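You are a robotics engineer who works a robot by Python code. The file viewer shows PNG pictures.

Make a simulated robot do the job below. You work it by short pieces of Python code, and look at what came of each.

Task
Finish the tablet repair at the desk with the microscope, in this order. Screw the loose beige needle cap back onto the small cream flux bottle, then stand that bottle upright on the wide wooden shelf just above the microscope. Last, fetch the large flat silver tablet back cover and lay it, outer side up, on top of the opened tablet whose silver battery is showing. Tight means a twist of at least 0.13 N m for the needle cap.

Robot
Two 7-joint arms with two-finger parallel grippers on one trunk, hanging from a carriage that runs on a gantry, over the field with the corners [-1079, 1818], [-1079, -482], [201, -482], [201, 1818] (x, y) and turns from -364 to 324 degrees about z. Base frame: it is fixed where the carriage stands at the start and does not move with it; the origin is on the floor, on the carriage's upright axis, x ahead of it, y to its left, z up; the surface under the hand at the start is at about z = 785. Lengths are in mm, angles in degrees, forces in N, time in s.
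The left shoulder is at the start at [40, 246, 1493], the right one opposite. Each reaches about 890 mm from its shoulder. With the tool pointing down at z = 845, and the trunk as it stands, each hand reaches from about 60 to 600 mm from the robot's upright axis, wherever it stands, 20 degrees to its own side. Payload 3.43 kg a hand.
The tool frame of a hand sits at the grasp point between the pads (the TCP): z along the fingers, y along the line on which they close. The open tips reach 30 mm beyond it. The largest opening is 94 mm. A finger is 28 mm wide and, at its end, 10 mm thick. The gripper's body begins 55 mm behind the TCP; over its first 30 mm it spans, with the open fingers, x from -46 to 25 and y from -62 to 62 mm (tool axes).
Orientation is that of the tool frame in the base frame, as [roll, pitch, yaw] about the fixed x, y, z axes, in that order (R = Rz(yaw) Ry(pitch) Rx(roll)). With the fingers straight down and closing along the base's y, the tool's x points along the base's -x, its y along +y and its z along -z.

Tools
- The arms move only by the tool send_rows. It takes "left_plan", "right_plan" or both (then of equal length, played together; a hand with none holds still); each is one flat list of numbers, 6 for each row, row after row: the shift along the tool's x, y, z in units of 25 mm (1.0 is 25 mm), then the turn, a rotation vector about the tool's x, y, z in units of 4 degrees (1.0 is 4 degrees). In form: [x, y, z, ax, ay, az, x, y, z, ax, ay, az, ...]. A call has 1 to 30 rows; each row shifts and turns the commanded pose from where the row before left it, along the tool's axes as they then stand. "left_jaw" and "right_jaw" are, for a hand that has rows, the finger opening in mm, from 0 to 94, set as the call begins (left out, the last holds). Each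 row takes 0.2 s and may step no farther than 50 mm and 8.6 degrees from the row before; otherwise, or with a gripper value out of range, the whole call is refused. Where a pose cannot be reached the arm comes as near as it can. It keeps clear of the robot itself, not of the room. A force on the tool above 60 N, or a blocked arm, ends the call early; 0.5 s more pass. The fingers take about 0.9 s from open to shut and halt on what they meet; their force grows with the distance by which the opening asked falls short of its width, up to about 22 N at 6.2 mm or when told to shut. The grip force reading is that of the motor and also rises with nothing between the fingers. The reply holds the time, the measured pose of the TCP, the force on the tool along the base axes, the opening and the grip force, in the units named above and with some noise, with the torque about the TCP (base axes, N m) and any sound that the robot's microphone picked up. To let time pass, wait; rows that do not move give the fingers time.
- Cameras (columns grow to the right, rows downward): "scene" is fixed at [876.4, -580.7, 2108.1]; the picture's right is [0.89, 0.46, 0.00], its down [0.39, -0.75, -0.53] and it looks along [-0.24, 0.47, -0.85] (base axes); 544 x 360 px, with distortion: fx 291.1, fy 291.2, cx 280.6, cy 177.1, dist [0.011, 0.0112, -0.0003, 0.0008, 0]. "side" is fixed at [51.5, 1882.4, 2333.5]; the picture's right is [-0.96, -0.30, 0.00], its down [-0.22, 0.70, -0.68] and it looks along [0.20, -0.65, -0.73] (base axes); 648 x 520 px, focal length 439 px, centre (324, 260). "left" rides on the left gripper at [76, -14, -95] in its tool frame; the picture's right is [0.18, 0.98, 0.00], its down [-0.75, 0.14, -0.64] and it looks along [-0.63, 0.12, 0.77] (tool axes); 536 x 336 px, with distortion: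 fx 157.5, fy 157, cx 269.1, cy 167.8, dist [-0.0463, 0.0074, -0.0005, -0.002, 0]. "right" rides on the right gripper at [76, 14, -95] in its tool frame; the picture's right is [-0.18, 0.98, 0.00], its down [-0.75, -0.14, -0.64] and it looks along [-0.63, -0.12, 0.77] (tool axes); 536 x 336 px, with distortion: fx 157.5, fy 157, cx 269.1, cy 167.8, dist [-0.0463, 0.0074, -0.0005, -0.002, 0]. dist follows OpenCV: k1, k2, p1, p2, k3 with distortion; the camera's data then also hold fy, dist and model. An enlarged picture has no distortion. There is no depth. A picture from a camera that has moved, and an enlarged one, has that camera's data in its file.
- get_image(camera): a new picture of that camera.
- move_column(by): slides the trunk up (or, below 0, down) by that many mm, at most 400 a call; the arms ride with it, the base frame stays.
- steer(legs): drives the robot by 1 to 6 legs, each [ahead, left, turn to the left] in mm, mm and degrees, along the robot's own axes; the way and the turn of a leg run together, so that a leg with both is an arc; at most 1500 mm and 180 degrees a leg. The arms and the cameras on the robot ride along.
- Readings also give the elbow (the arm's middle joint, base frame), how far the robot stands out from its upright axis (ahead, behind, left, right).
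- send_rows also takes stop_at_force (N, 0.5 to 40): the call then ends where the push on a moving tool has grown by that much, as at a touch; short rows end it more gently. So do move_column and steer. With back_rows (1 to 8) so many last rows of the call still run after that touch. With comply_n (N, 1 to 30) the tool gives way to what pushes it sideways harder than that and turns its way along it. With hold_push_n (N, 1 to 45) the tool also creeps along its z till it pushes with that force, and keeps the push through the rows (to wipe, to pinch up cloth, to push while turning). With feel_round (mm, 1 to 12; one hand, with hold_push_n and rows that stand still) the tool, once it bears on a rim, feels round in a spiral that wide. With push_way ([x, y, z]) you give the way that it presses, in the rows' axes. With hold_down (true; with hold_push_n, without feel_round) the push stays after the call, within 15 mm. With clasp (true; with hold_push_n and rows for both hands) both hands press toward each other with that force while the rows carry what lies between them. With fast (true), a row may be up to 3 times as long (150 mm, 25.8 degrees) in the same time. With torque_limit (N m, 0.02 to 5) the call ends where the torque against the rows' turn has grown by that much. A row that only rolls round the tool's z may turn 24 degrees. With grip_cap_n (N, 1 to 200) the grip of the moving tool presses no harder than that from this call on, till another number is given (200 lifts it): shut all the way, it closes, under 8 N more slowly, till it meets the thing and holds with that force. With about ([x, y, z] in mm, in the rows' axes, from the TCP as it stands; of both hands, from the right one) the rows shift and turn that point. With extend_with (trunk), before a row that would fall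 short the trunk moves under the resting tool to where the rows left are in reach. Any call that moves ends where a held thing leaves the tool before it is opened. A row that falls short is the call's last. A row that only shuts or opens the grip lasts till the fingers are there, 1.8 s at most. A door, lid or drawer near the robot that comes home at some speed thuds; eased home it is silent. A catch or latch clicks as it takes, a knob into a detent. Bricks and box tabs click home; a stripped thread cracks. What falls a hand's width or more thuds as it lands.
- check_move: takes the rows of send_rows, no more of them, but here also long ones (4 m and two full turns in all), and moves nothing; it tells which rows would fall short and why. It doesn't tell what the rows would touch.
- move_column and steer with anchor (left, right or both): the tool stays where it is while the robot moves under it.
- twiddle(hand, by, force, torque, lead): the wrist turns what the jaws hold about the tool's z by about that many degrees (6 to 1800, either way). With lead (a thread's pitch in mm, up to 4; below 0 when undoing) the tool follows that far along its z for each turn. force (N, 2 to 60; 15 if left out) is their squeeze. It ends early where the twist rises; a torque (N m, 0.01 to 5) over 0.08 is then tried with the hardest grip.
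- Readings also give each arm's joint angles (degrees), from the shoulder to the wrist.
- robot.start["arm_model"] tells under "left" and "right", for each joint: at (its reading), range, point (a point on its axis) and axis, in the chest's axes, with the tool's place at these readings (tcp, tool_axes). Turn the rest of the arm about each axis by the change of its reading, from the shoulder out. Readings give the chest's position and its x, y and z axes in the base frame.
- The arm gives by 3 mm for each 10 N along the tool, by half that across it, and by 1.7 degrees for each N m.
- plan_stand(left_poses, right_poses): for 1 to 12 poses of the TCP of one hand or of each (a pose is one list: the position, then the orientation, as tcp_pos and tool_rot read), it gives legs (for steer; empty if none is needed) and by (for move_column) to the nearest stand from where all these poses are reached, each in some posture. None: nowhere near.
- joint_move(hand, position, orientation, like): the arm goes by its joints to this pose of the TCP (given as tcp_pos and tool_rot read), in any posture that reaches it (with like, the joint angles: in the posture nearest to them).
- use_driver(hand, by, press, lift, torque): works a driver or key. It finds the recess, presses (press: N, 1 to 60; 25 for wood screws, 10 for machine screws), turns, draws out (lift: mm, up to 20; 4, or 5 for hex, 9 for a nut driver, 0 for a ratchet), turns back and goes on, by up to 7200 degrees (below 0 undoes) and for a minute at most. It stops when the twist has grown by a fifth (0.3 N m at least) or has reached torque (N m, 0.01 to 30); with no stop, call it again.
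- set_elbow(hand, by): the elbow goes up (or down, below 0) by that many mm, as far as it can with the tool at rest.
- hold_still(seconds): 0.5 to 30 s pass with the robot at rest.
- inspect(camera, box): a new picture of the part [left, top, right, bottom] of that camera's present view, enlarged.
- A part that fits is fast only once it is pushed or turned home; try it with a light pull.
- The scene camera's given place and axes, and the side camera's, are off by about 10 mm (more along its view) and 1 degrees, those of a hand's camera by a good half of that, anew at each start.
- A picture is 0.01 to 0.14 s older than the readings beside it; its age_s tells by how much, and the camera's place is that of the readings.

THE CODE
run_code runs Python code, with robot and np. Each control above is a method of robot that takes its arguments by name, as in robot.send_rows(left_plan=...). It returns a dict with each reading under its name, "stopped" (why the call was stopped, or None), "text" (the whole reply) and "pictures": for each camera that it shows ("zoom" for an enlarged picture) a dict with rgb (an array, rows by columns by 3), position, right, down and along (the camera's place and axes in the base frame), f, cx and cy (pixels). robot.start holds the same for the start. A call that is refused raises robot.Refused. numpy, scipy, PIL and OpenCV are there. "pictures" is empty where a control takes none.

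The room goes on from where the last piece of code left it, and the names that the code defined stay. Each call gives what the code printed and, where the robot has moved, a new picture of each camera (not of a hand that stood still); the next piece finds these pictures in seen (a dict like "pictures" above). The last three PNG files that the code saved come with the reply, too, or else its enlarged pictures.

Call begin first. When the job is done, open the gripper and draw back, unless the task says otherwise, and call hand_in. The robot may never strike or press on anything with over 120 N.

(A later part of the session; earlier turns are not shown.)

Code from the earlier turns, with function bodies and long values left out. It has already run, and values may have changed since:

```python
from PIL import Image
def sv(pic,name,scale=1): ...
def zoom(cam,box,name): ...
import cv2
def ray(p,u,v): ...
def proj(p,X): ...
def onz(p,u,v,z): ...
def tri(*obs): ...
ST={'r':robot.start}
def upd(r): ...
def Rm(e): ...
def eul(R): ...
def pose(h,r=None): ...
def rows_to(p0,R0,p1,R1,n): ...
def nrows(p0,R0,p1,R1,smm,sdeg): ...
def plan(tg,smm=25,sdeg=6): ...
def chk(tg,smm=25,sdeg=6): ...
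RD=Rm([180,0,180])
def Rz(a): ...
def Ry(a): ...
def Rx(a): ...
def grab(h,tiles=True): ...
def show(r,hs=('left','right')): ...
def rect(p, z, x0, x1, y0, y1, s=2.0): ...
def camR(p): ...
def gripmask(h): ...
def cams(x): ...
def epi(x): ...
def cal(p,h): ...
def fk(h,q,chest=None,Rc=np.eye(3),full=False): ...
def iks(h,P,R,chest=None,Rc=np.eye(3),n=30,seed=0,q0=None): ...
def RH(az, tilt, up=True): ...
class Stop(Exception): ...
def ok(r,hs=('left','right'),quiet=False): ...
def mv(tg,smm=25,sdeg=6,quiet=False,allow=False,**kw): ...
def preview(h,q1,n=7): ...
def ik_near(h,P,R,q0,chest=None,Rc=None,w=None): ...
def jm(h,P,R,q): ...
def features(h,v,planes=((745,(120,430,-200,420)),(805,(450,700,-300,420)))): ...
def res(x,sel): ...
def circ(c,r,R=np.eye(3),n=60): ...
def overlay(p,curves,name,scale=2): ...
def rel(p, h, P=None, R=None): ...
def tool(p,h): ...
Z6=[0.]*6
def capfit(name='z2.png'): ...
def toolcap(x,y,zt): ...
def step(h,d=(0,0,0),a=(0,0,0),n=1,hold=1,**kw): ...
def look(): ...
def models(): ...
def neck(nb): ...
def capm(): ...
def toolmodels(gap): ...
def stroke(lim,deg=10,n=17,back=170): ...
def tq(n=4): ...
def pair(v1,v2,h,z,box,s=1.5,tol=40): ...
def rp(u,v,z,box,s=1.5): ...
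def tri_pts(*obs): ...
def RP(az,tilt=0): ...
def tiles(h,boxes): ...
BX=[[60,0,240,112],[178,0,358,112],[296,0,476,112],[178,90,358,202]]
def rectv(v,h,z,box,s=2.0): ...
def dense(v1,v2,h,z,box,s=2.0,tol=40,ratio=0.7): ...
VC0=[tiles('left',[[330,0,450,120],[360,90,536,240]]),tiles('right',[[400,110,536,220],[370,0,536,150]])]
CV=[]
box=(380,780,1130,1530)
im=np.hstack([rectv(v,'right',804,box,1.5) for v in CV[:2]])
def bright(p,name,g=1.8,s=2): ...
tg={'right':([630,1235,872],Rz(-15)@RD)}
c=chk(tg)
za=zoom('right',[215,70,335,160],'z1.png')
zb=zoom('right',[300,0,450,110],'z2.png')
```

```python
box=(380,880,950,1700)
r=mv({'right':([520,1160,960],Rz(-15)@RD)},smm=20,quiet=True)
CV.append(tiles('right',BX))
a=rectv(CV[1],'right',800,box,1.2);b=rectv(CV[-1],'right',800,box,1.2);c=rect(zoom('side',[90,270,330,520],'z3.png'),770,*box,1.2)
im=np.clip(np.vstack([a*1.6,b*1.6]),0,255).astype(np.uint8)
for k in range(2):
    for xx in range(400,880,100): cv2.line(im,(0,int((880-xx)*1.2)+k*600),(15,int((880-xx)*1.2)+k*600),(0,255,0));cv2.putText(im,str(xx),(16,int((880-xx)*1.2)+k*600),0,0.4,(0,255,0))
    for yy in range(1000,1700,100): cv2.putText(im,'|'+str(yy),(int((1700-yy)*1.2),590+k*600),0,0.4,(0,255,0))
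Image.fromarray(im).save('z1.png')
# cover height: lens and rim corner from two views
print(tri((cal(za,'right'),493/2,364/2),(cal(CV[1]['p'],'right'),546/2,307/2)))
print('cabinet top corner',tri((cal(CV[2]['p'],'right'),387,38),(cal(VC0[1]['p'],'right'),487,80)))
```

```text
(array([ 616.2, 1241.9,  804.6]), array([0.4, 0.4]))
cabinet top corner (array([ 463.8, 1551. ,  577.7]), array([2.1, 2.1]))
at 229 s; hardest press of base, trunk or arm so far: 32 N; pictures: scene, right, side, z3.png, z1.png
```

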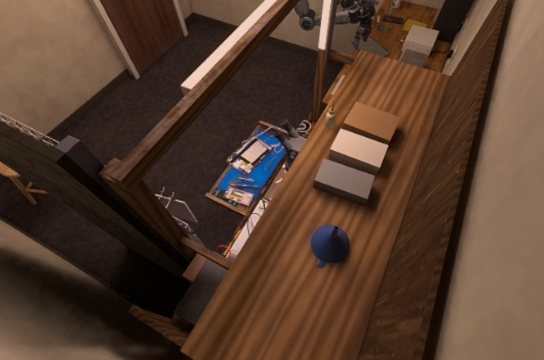

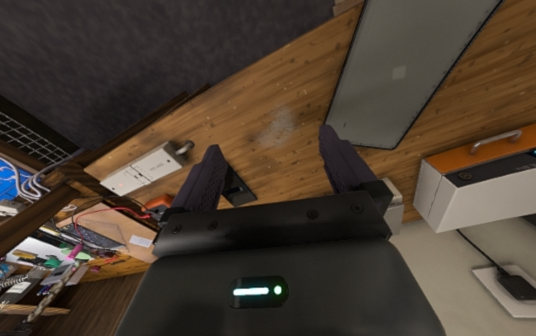

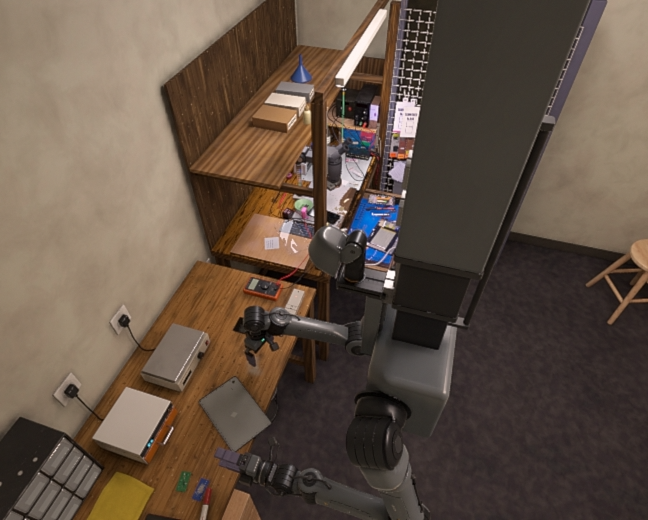

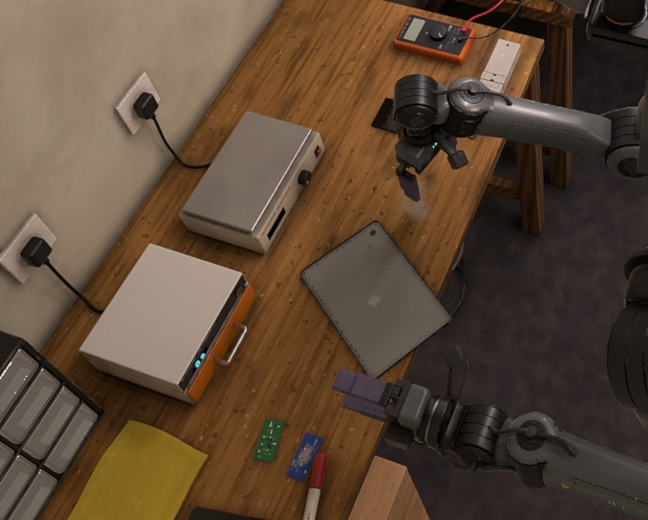

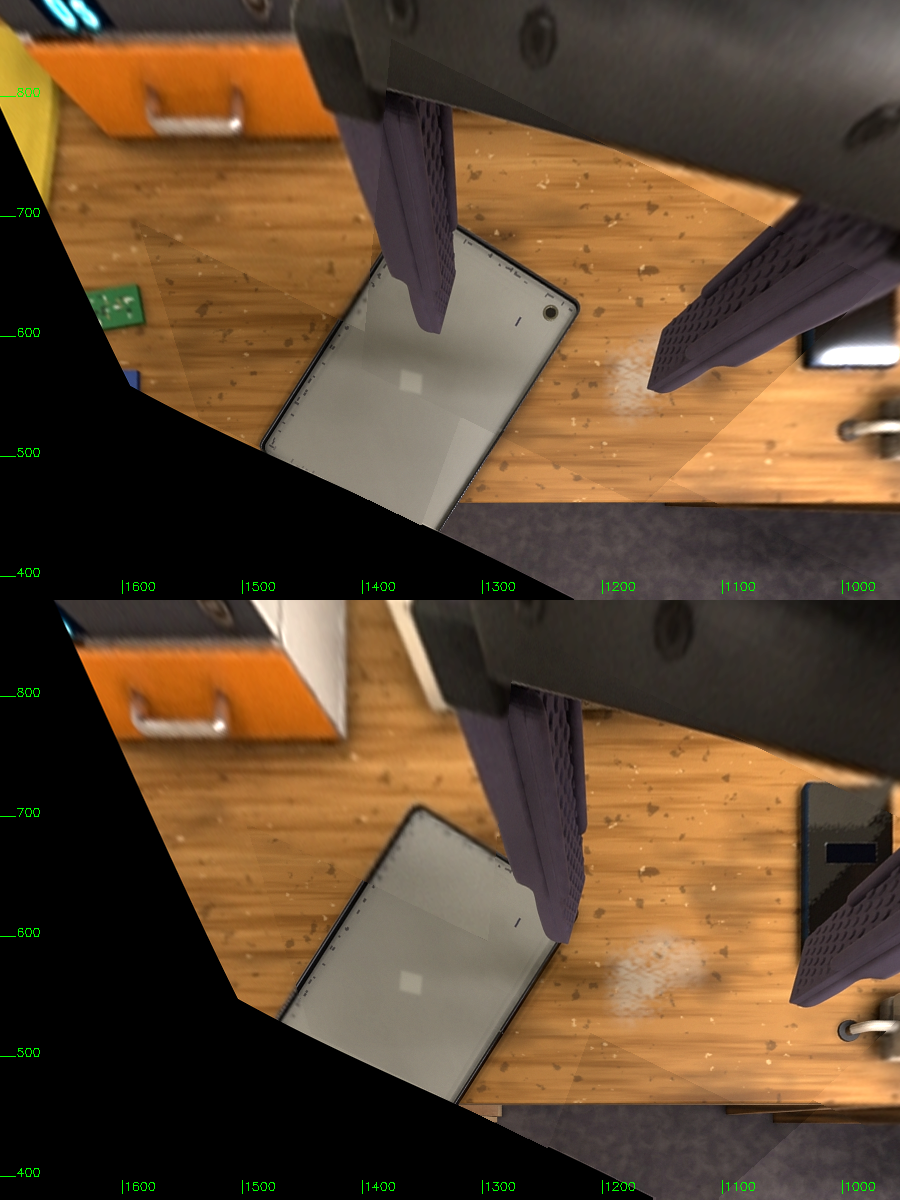

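```python
r=mv({'right':([540,1130,1010],Rz(-40)@RD)},smm=20,quiet=True)
r=ok(robot.steer(legs=[[-170,-150,0]]),quiet=True)
r=ok(robot.move_column(by=-70))
tg={'left':([350,1356,803],RP(-5))};c=chk(tg);assert 'every row' in c['text']
r=mv(tg,smm=15,left_jaw=40)
za=zoom('left',[200,30,400,190],'z1.png');bright(za,'z1.png')
zc=zoom('side',[200,370,330,480],'z2.png')
```

```text
t 230.3 stopped None chest [17.9, 1268.5, 1364.9]
  right [532.8, 1140.7, 994.1] [-179.9, 0.0, 147.4] F [0.7, 0.3, 0.5] M [-0.01, 0.0, 0.01] w 93.9 ff 0.1 q [19.5, -6.4, -9.4, 94.8, -6.5, -115.2, 50.1] el [203.5, 1067.0, 1060.4]
  # right hand out of reach, approached as far as the arm can: row 4 (row 4: joint 6 at its end (1 is at the shoulder); short by 8.0 mm and 3.0 degrees)
  # right joints allow a turn about the tool's z of: [130.0, -20.0]
  # hardest press of base, trunk or arm so far: 32 N
  # stops so far: 3
Traceback (most recent call last):
  File "code63", line 1, in <module>
    r=mv({'right':([540,1130,1010],Rz(-40)@RD)},smm=20,quiet=True)
  File "code15", line 15, in mv
    show(r,[h]); raise Stop('short '+h)
                 ^^^^^^^^^^^^^^^^^^^^^^
Stop: short right
at 230 s; hardest press of base, trunk or arm so far: 32 N; pictures: scene, right, side
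```

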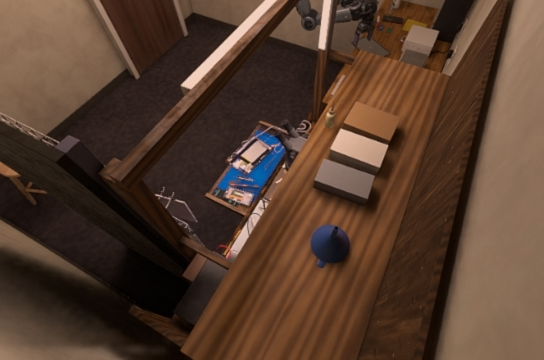

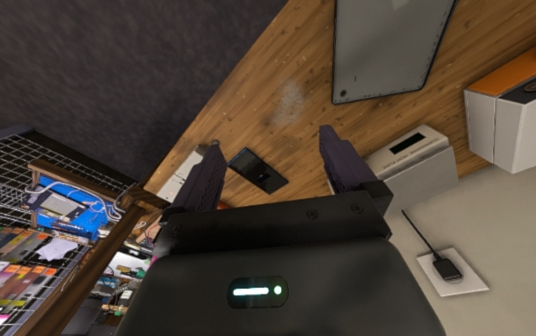

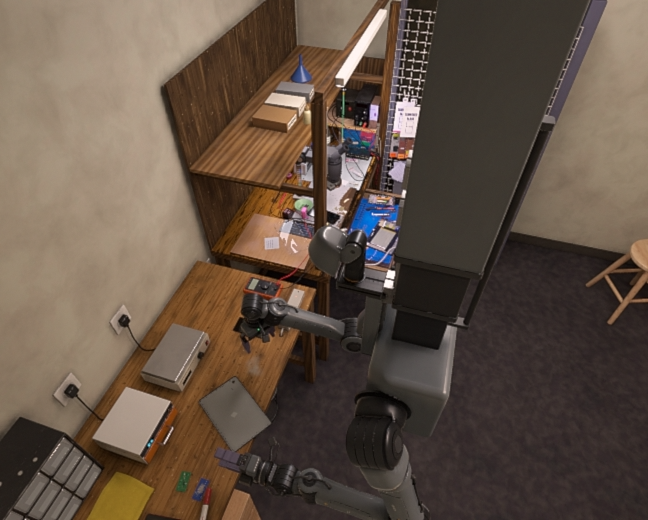

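```python
ok(step('right',d=(0,0,15),n=2),['right'],quiet=True)
r=ok(robot.steer(legs=[[-170,-150,0]]),quiet=True)
r=ok(robot.move_column(by=-50))
tg={'left':([350,1356,803],RP(-5))};c=chk(tg);assert 'every row' in c['text']
r=mv(tg,smm=15,left_jaw=40)
za=zoom('left',[200,30,400,190],'z1.png');bright(za,'z1.png')
zc=zoom('side',[200,370,330,480],'z2.png')
```

```text
t 234.5 stopped None chest [-155.6, 1116.9, 1315.4]
  left [294.1, 1390.6, 911.1] [-89.9, -0.1, -89.7] F [0.1, -0.8, 0.0] M [0.02, 0.02, -0.02] w 63.7 ff 0.1 q [-27.2, 9.4, -4.4, 107.5, 7.9, 9.6, 97.8] el [-244.9, 1413.9, 1003.9]
  right [360.8, 988.9, 928.3] [-180.0, -0.1, 147.5] F [0.0, 0.9, 0.8] M [0.02, 0.02, -0.02] w 93.9 ff 0.1 q [18.7, -6.0, -9.7, 93.3, -6.4, -112.9, 50.2] el [22.7, 911.3, 1007.9]
  # hardest press of base, trunk or arm so far: 32 N
  # stops so far: 3
every row is in reach
t 236.7 stopped None chest [-155.7, 1117.0, 1315.4]
  left [349.5, 1357.8, 803.0] [-89.9, -0.1, -95.1] F [0.0, 0.0, 0.8] M [0.04, 0.01, 0.0] w 39.9 ff 0.1 q [-11.2, 6.9, -8.2, 77.5, 4.0, 24.3, 96.8] el [-155.3, 1396.8, 980.5]
  # left joints allow a turn about the tool's z of: [320.0, -100.0]
  # hardest press of base, trunk or arm so far: 32 N
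  # stops so far: 3
at 237 s; hardest press of base, trunk or arm so far: 32 N; pictures: scene, right, left, side, z1.png, z2.png
```

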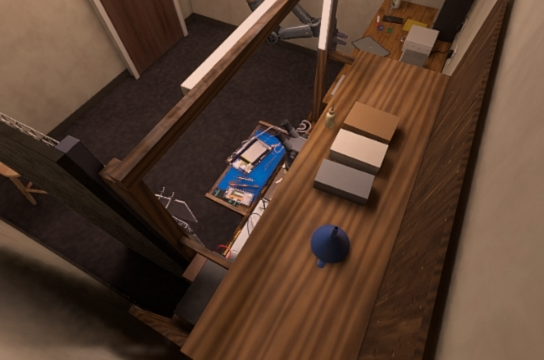

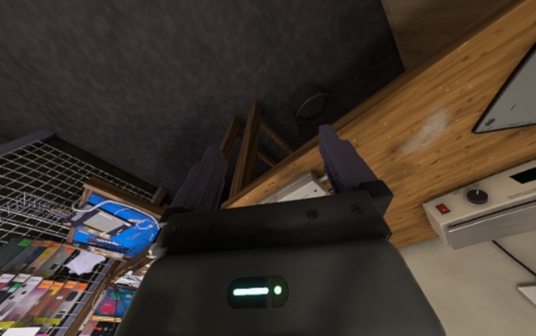

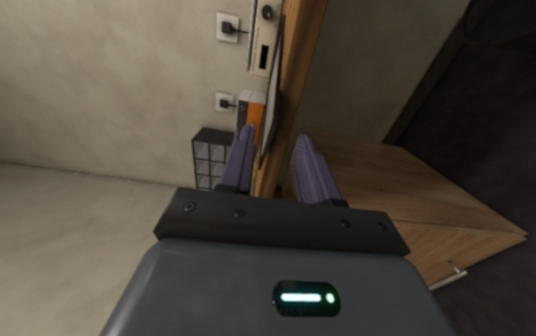

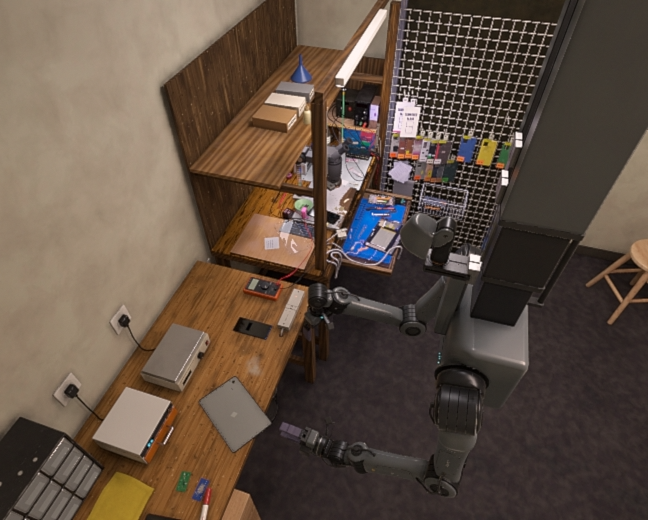

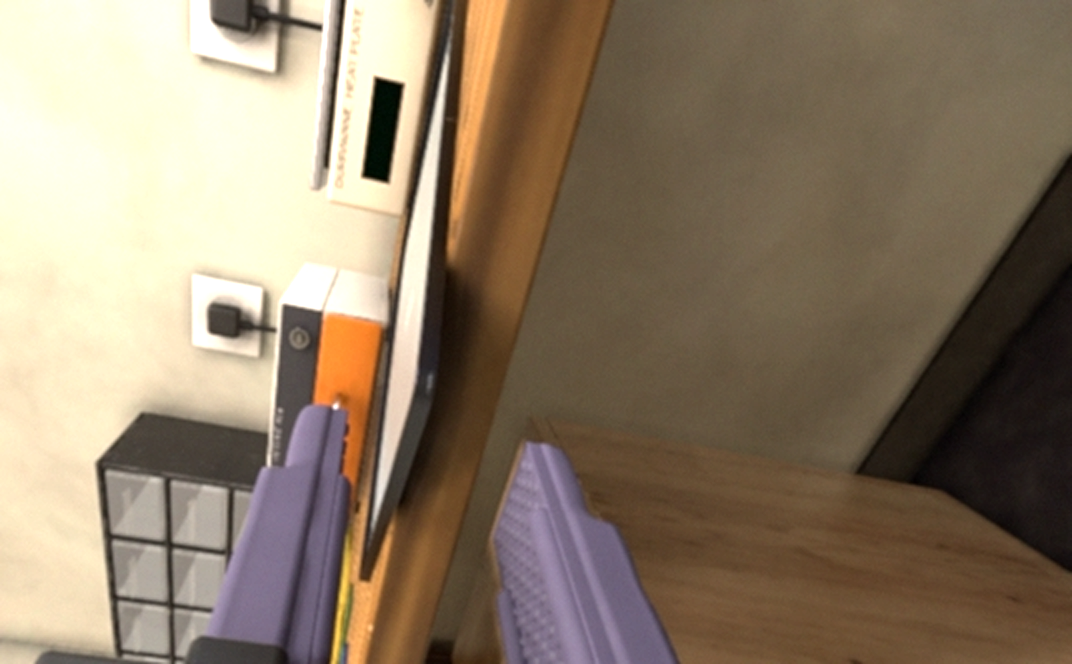

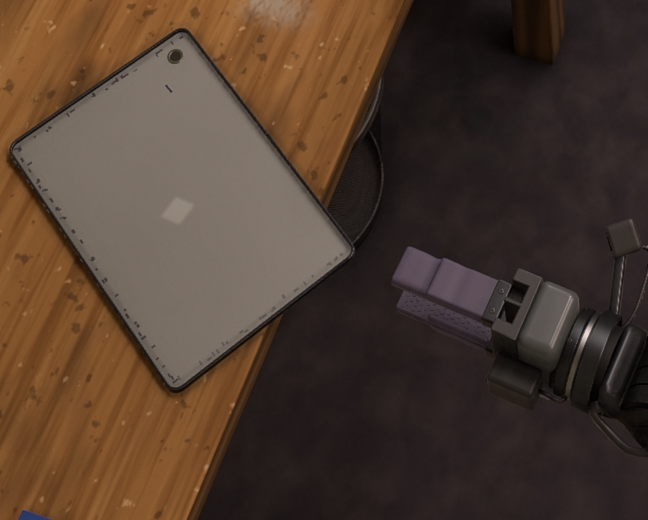

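```python
def rrect(A,az,z,L=242,W=163,r=8):
    u=np.array([np.cos(np.radians(az)),np.sin(np.radians(az)),0]);v=np.array([-u[1],u[0],0]);pts=[]
    for (cu,cv_,a0) in [(r,r,180),(L-r,r,270),(L-r,W-r,0),(r,W-r,90)]:
        for a in np.radians(np.linspace(a0,a0+90,6)): pts.append((cu+r*np.cos(a))*u+(cv_+r*np.sin(a))*v)
    pts.append(pts[0]);pts=np.array(pts)+[A[0],A[1],z]
    return np.vstack([np.linspace(pts[i],pts[i+1],8) for i in range(len(pts)-1)])
def over(p,curves,name,g=1.6,s=2): return overlay({**p,'rgb':np.clip(np.asarray(p['rgb'])*g,0,255)},curves,name,s)
za=zoom('left',[225,70,325,180],'z1.png')
A0=(414.7,1345.7)
over(rel(za,'left'),[rrect(A0,-32.3,800),rrect(A0,-32.3,806),np.linspace([459,1250,800],[459,1550,800],10)],'z1.png')
r=mv({'left':([385,1385,705],RP(-5))},smm=15,stop_at_force=3)
zb=zoom('left',[130,30,290,170],'z2.png');bright(zb,'z2.png',2.5)
```

```text
t 241.4 stopped None chest [-155.7, 1116.8, 1315.4]
  left [385.6, 1382.3, 702.3] [-89.9, -0.1, -95.0] F [0.2, 0.3, 0.4] M [0.02, 0.01, 0.01] w 39.9 ff 0.1 q [11.2, 4.8, -7.5, 31.2, 1.1, 48.3, 97.0] el [-22.2, 1387.9, 991.9]
  # left joints allow a turn about the tool's z of: [300.0, -110.0]
  # hardest press of base, trunk or arm so far: 32 N
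  # stops so far: 3
at 241 s; hardest press of base, trunk or arm so far: 32 N; pictures: scene, left, side, z1.png, z2.png
```

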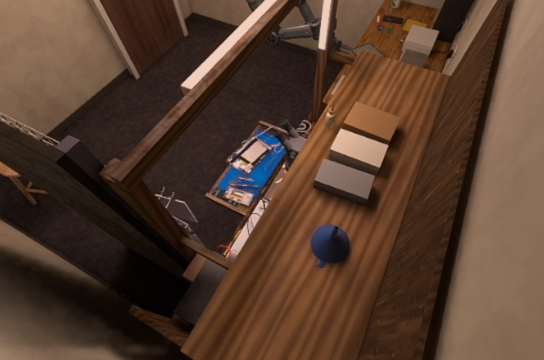

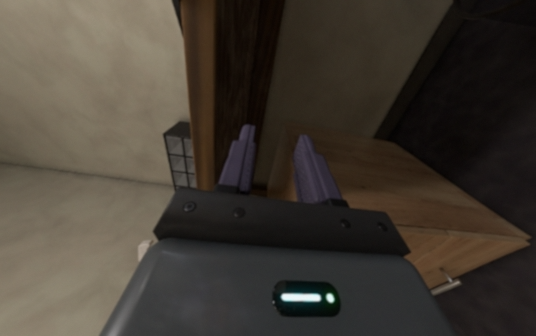

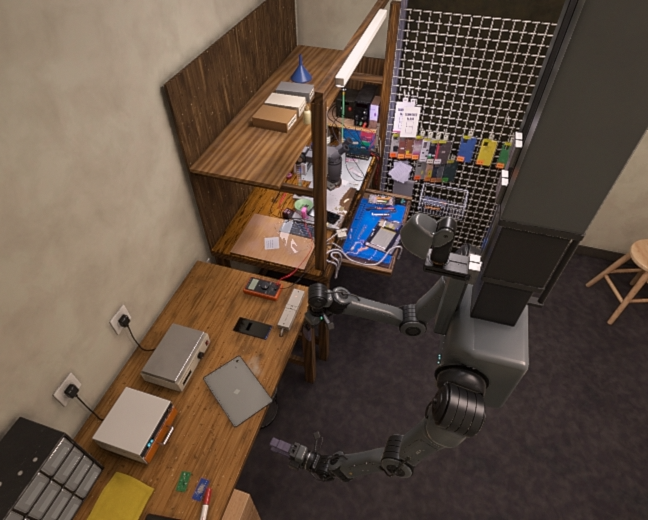

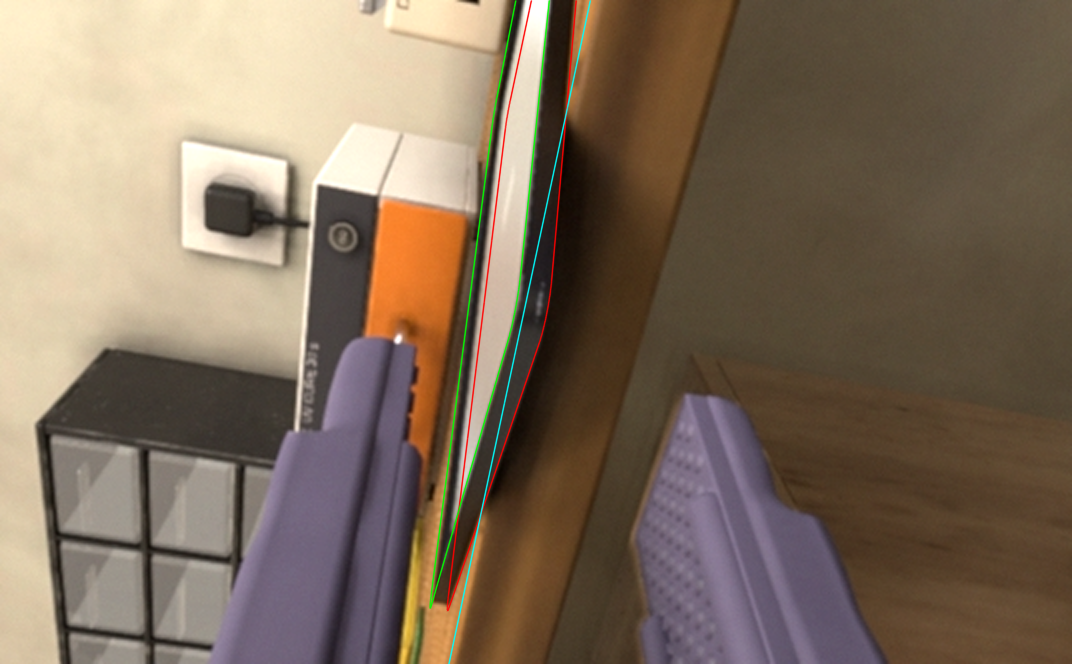

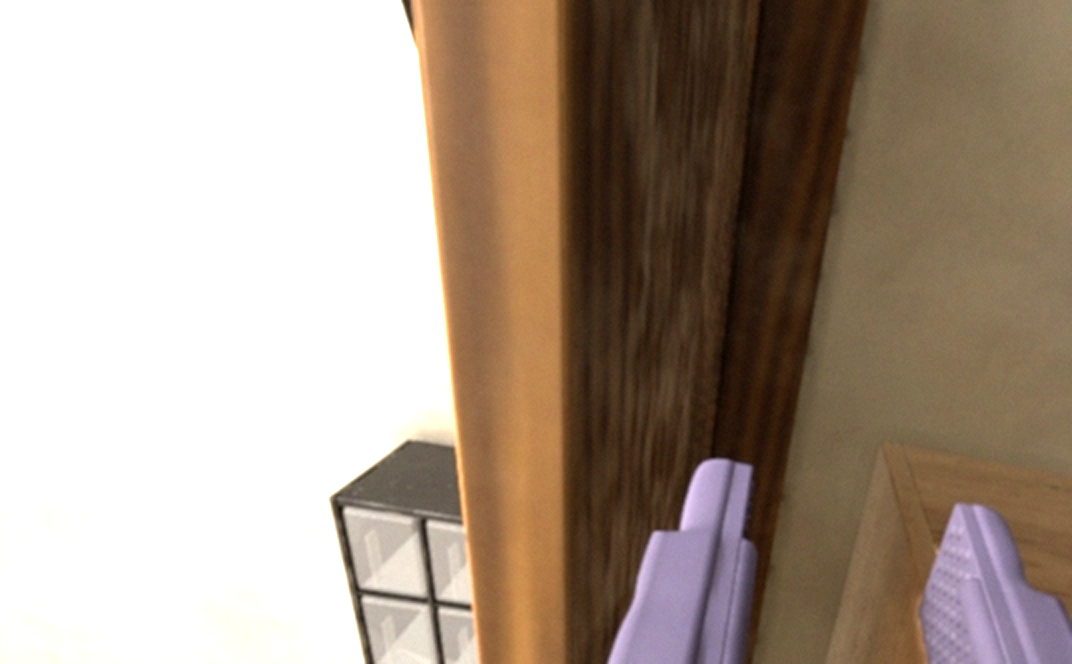

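```python
zb=zoom('left',[120,0,280,110],'z2.png');bright(zb,'z2.png',2.5)
r=mv({'left':([340,1385,720],RP(-5))},smm=15,quiet=True)
zb2=zoom('left',[130,0,290,130],'z2.png');bright(zb2,'z2.png',2.5)
r=mv({'left':([330,1385,803],RP(-5))},smm=15,quiet=True)
tg={'right':([440,1160,900],Rz(-30)@RD)};c=chk(tg);assert 'every row' in c['text']
r=mv(tg,smm=15)
CV2=[tiles('right',BX+[[296,90,476,202]])]
box=(380,780,1050,1500)
def grid(im,box,s,st=50):
    im=np.ascontiguousarray(im)
    for xx in range(int(np.ceil(box[0]/st)*st),box[1],st): cv2.line(im,(0,int((box[1]-xx)*s)),(12,int((box[1]-xx)*s)),(0,255,0));cv2.putText(im,str(xx),(14,int((box[1]-xx)*s)+4),0,0.4,(0,255,0))
    for yy in range(int(np.ceil(box[2]/st)*st),box[3],st): cv2.line(im,(int((box[3]-yy)*s),im.shape[0]-12),(int((box[3]-yy)*s),im.shape[0]),(0,255,0));cv2.putText(im,str(yy),(int((box[3]-yy)*s)-14,im.shape[0]-14),0,0.4,(0,255,0))
    return im
def topv(v,h,z,box,s,name,curves=(),g=1.6):
    im=grid(np.clip(rectv(v,h,z,box,s)*g,0,255).astype(np.uint8),box,s)
    for i,c in enumerate(curves):
        c=np.array(c);uv=np.stack([(box[3]-c[:,1])*s,(box[1]-c[:,0])*s],1)
        cv2.polylines(im,[np.round(uv*8).astype(np.int32)],False,[(255,0,0),(0,255,255),(255,0,255)][i%3],1,cv2.LINE_AA,3)
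    Image.fromarray(im).save(name)
topv(CV2[0],'right',806,box,2,'z1.png')
zc=zoom('side',[190,340,320,460],'z3.png')
```

```text
every row is in reach
t 247.2 stopped None chest [-154.3, 1115.2, 1316.2]
  right [439.9, 1160.7, 901.1] [-179.8, 0.0, 149.9] F [1.3, -0.4, 0.4] M [-0.05, 0.02, -0.01] w 93.9 ff 0.0 q [41.7, -18.6, -19.7, 49.0, -0.8, -94.2, 58.4] el [118.8, 990.9, 1097.1]
  # right joints allow a turn about the tool's z of: [30.0, -290.0]
  # hardest press of base, trunk or arm so far: 32 N
  # stops so far: 3
at 248 s; hardest press of base, trunk or arm so far: 32 N; pictures: scene, right, left, side, z2.png, z1.png, z3.png
```

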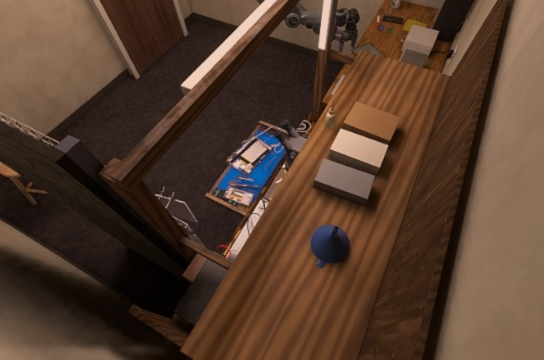

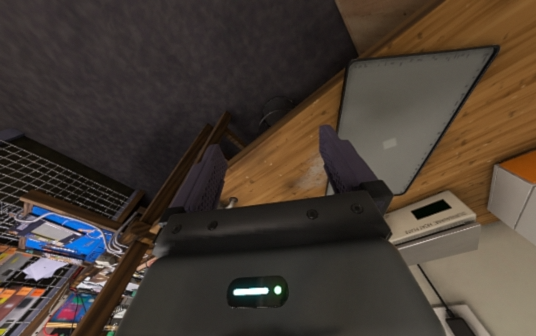

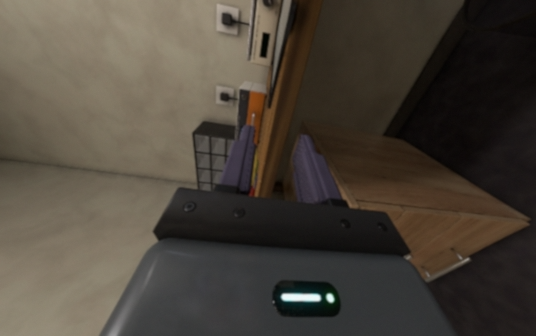

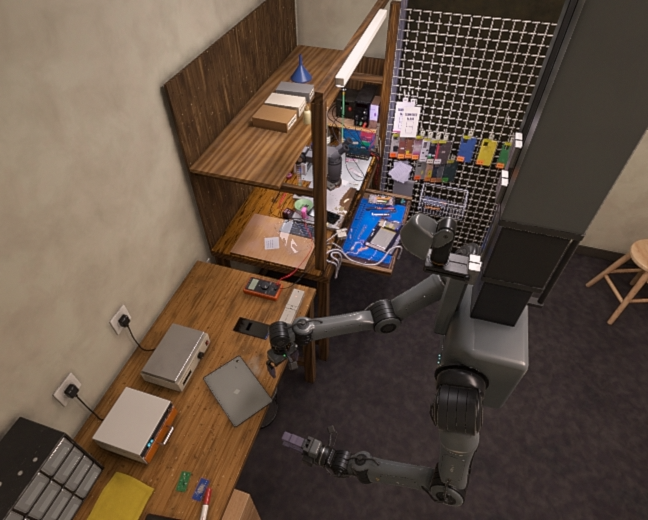

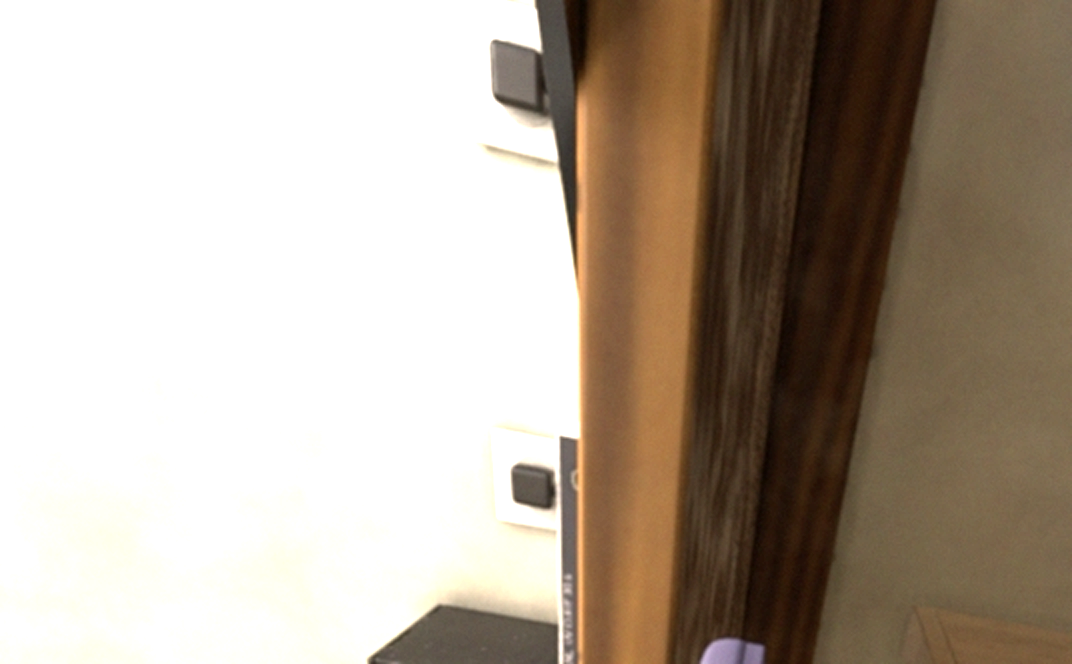

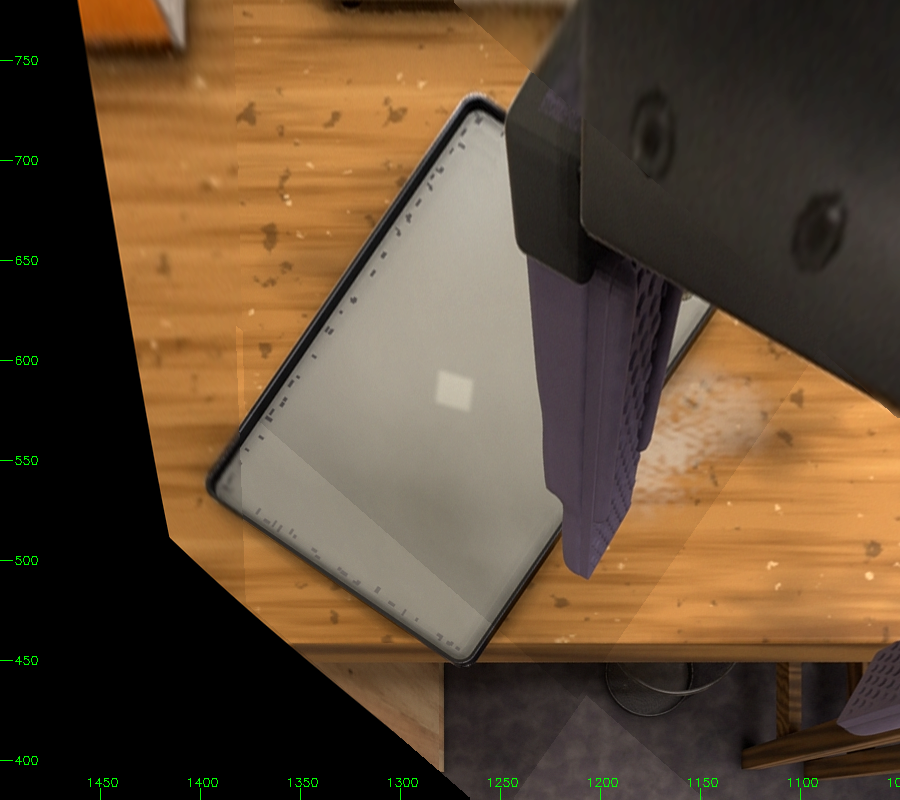

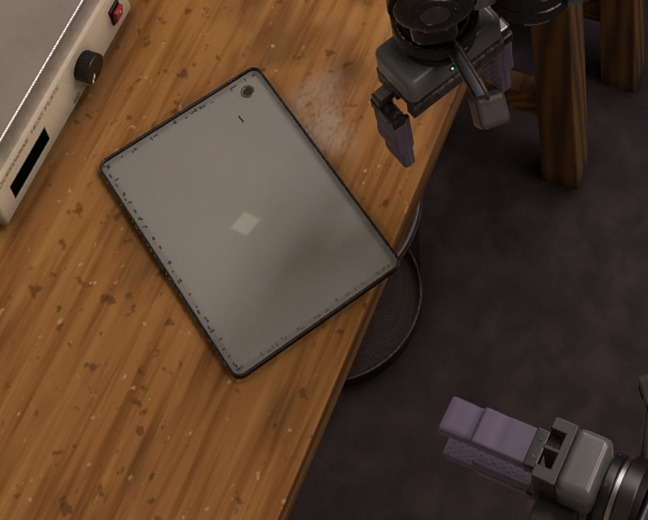

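```python
r=mv({'left':([230,1385,850],RP(-5))},smm=20,quiet=True)
r=ok(robot.steer(legs=[[90,170,0]]),quiet=True)
tg={'right':([525,1270,860],Rz(-10)@RD)};c=chk(tg);assert 'every row' in c['text']
r=mv(tg,smm=15,right_jaw=16)
v=tiles('right',BX+[[296,90,476,202]]);topv(v,'right',806,box,2,'z1.png')
zc=zoom('side',[190,340,320,460],'z3.png')
```

```text
every row is in reach
t 252.8 stopped None chest [-67.7, 1285.1, 1315.4]
  right [525.3, 1267.6, 861.9] [180.0, 0.1, 170.2] F [0.3, 0.0, -0.5] M [0.02, 0.01, 0.02] w 16.7 ff 0.1 q [36.5, -12.7, -15.9, 53.9, -12.5, -92.2, 43.1] el [193.2, 1124.2, 1070.4]
  # right joints allow a turn about the tool's z of: [120.0, -290.0]
  # hardest press of base, trunk or arm so far: 32 N
  # stops so far: 3
at 253 s; hardest press of base, trunk or arm so far: 32 N; pictures: scene, right, left, side, z1.png, z3.png
```

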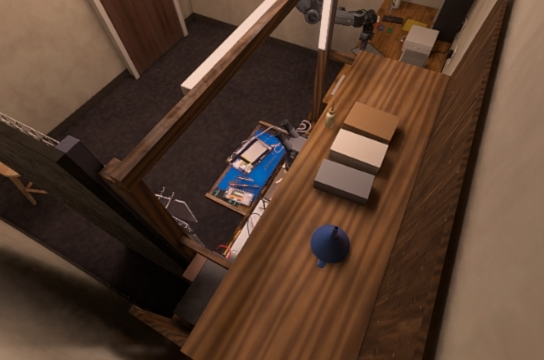

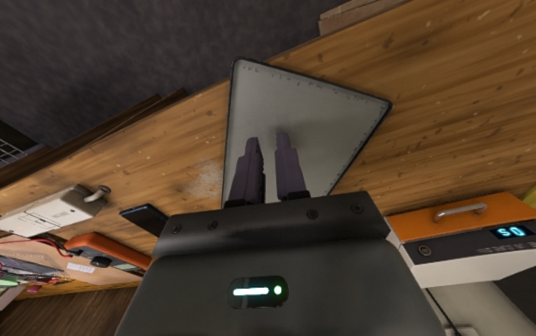

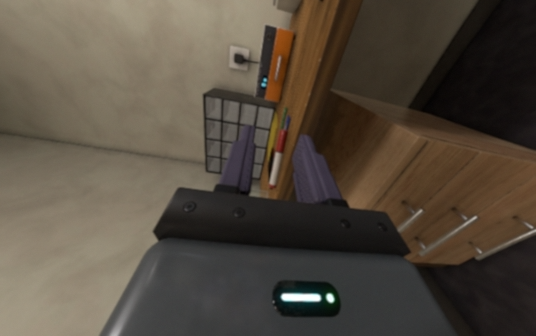

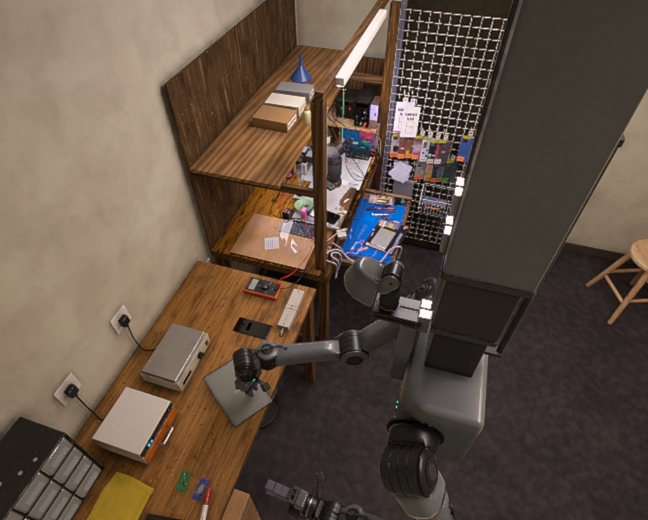

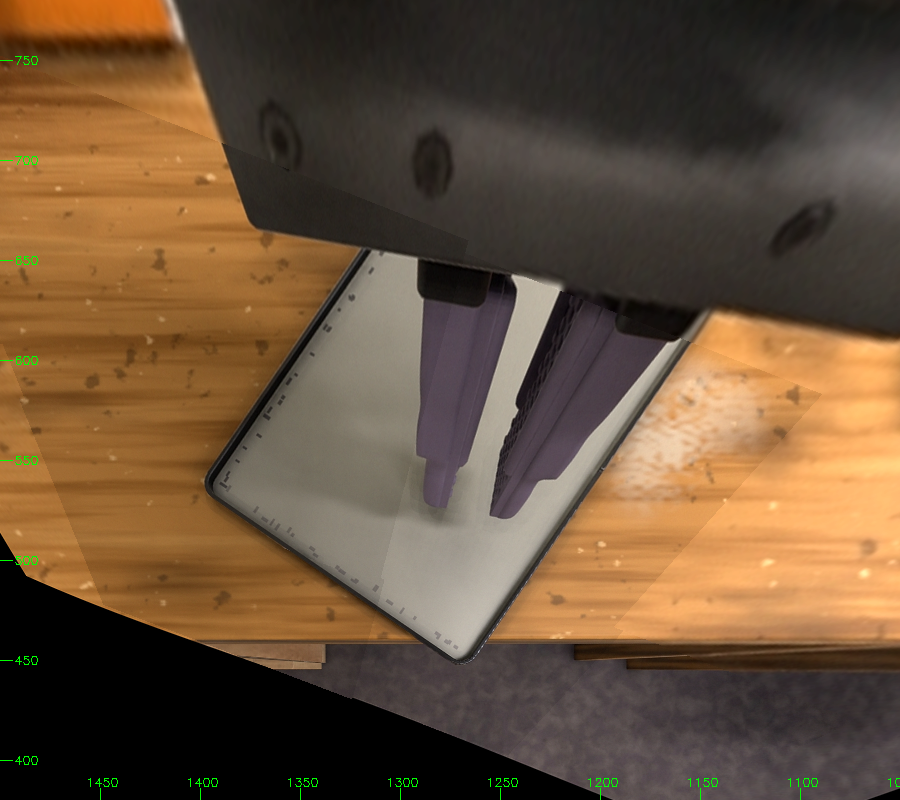

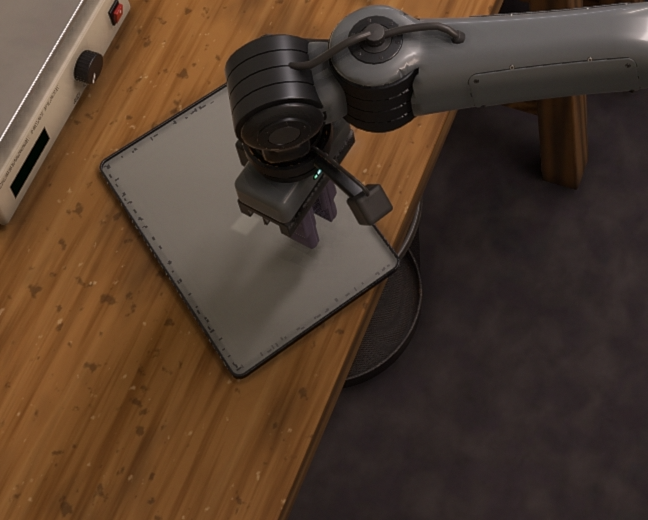

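```python
RR=Rz(-10)@RD
r=mv({'right':([535,1271,842],RR)},smm=6,stop_at_force=3,quiet=True)
r=mv({'right':([535,1271,826],RR)},smm=1.5,stop_at_force=2.5,allow=True)
assert r['stopped']
P,R=pose('right');d=R.T@np.array([-42,0,0.]);d[2]=0
r=ok(robot.send_rows(right_plan=Z6*4,hold_push_n=4),['right'])
r=ok(robot.send_rows(right_plan=[float(d[0]/25/14),float(d[1]/25/14),0,0,0,0]*14+Z6,hold_push_n=4),['right'])
r=ok(step('right',d=(0,0,-35),n=4),['right'],quiet=True)
v=tiles('right',BX+[[296,90,476,202]]);topv(v,'right',806,box,2,'z1.png')
```

```text
t 257.0 stopped stopped in row 10 (right hand): the force on the tool changed by as much as was asked; the commanded pose now lies on the row's line, as far along as the tool got chest [-67.7, 1285.2, 1315.4]
  right [534.4, 1272.2, 832.2] [180.0, 0.1, 170.1] F [-0.5, 0.8, 0.9] M [0.01, 0.0, 0.03] w 16.7 ff 0.1 q [40.1, -13.1, -16.6, 43.2, -10.9, -85.0, 42.4] el [209.5, 1127.4, 1086.0]
  # right joints allow a turn about the tool's z of: [90.0, -260.0]
  # hardest press of base, trunk or arm so far: 32 N
  # stops so far: 3
  # stopped in row 10 (right hand): the force on the tool changed by as much as was asked; the commanded pose now lies on the row's line, as far along as the tool got
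t 258.0 stopped None chest [-67.5, 1285.3, 1315.4]
  right [534.4, 1272.1, 832.1] [180.0, 0.1, 170.1] F [-0.5, 0.3, 4.0] M [0.02, 0.11, 0.0] w 16.7 ff 0.0 q [40.0, -13.1, -16.6, 43.5, -11.0, -85.0, 42.4] el [206.2, 1126.9, 1082.1]
  # left_mean force: [0.01, 0.0, -0.35]
  # right_mean force: [-0.1, 0.36, 3.53]
  # right joints allow a turn about the tool's z of: [80.0, -260.0]
  # hardest press of base, trunk or arm so far: 32 N
  # stops so far: 3
t 261.3 stopped None chest [-67.3, 1285.2, 1315.4]
  right [493.4, 1271.3, 832.2] [180.0, 0.2, 170.1] F [2.0, 0.0, 5.4] M [0.02, 0.02, 0.01] w 16.7 ff 0.1 q [29.9, -11.5, -18.8, 59.6, -11.7, -91.3, 44.1] el [165.2, 1119.7, 1044.4]
  # right joints allow a turn about the tool's z of: [90.0, -350.0]
  # hardest press of base, trunk or arm so far: 32 N
  # stops so far: 3
at 263 s; hardest press of base, trunk or arm so far: 32 N; pictures: scene, right, side, z1.png
```

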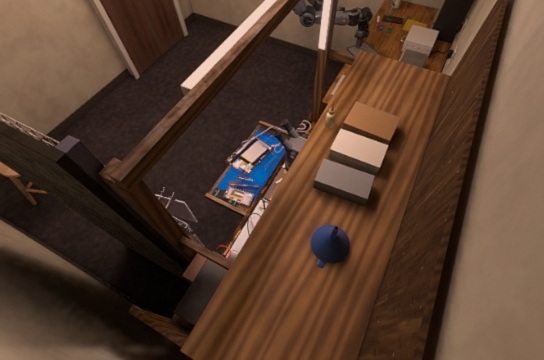

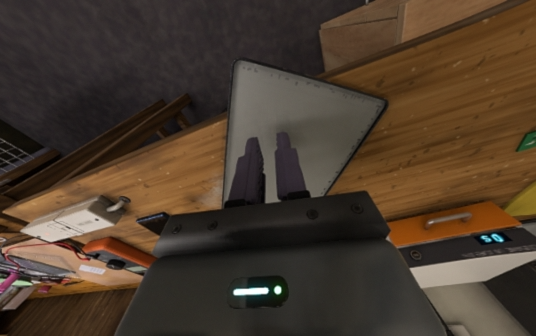

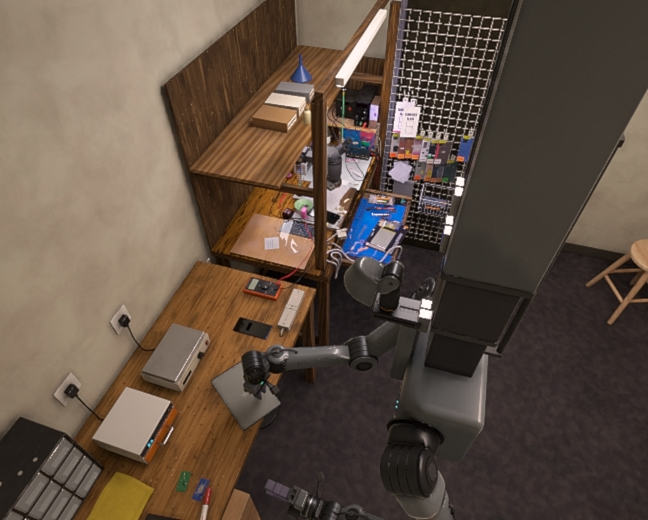

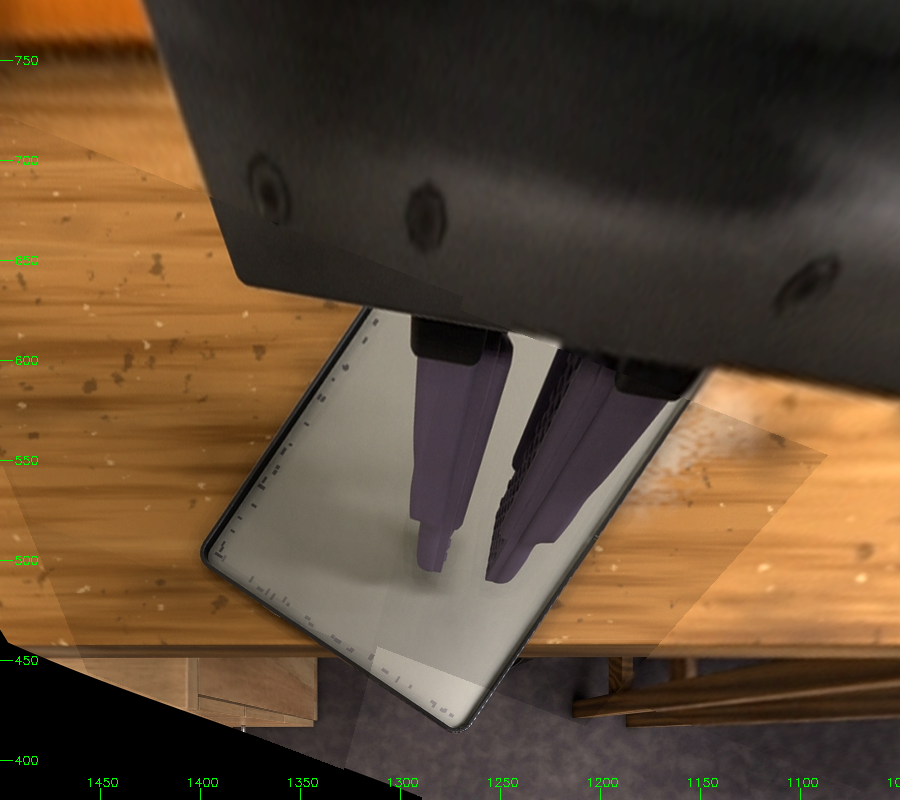

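```python
r=mv({'right':([450,1140,920],Rz(-30)@RD)},smm=20,quiet=True,right_jaw=94)
r=ok(robot.steer(legs=[[-80,-215,0]]),quiet=True)
A0=np.array([411,1271.]);az0=-33.5
tg={'left':([360,1280,803],RP(-5))};c=chk(tg);assert 'every row' in c['text']
r=mv(tg,smm=15,left_jaw=36)
za=zoom('left',[225,70,325,180],'z1.png')
over(rel(za,'left'),[rrect(A0,az0,800),rrect(A0,az0,806),np.linspace([459,1150,800],[459,1550,800],10)],'z1.png')
zc=zoom('side',[190,340,320,460],'z3.png')
```

```text
every row is in reach
t 269.7 stopped None chest [-147.4, 1069.3, 1314.4]
  left [360.5, 1280.9, 802.3] [-89.8, -0.1, -95.0] F [-0.2, 0.4, 0.5] M [-0.03, 0.0, 0.01] w 35.6 ff 0.0 q [-11.2, 4.5, -9.6, 77.8, 5.4, 23.9, 94.7] el [-144.3, 1336.3, 979.3]
  # left joints allow a turn about the tool's z of: [320.0, -100.0]
  # hardest press of base, trunk or arm so far: 32 N
  # stops so far: 3
at 270 s; hardest press of base, trunk or arm so far: 32 N; pictures: scene, right, left, side, z1.png, z3.png
```

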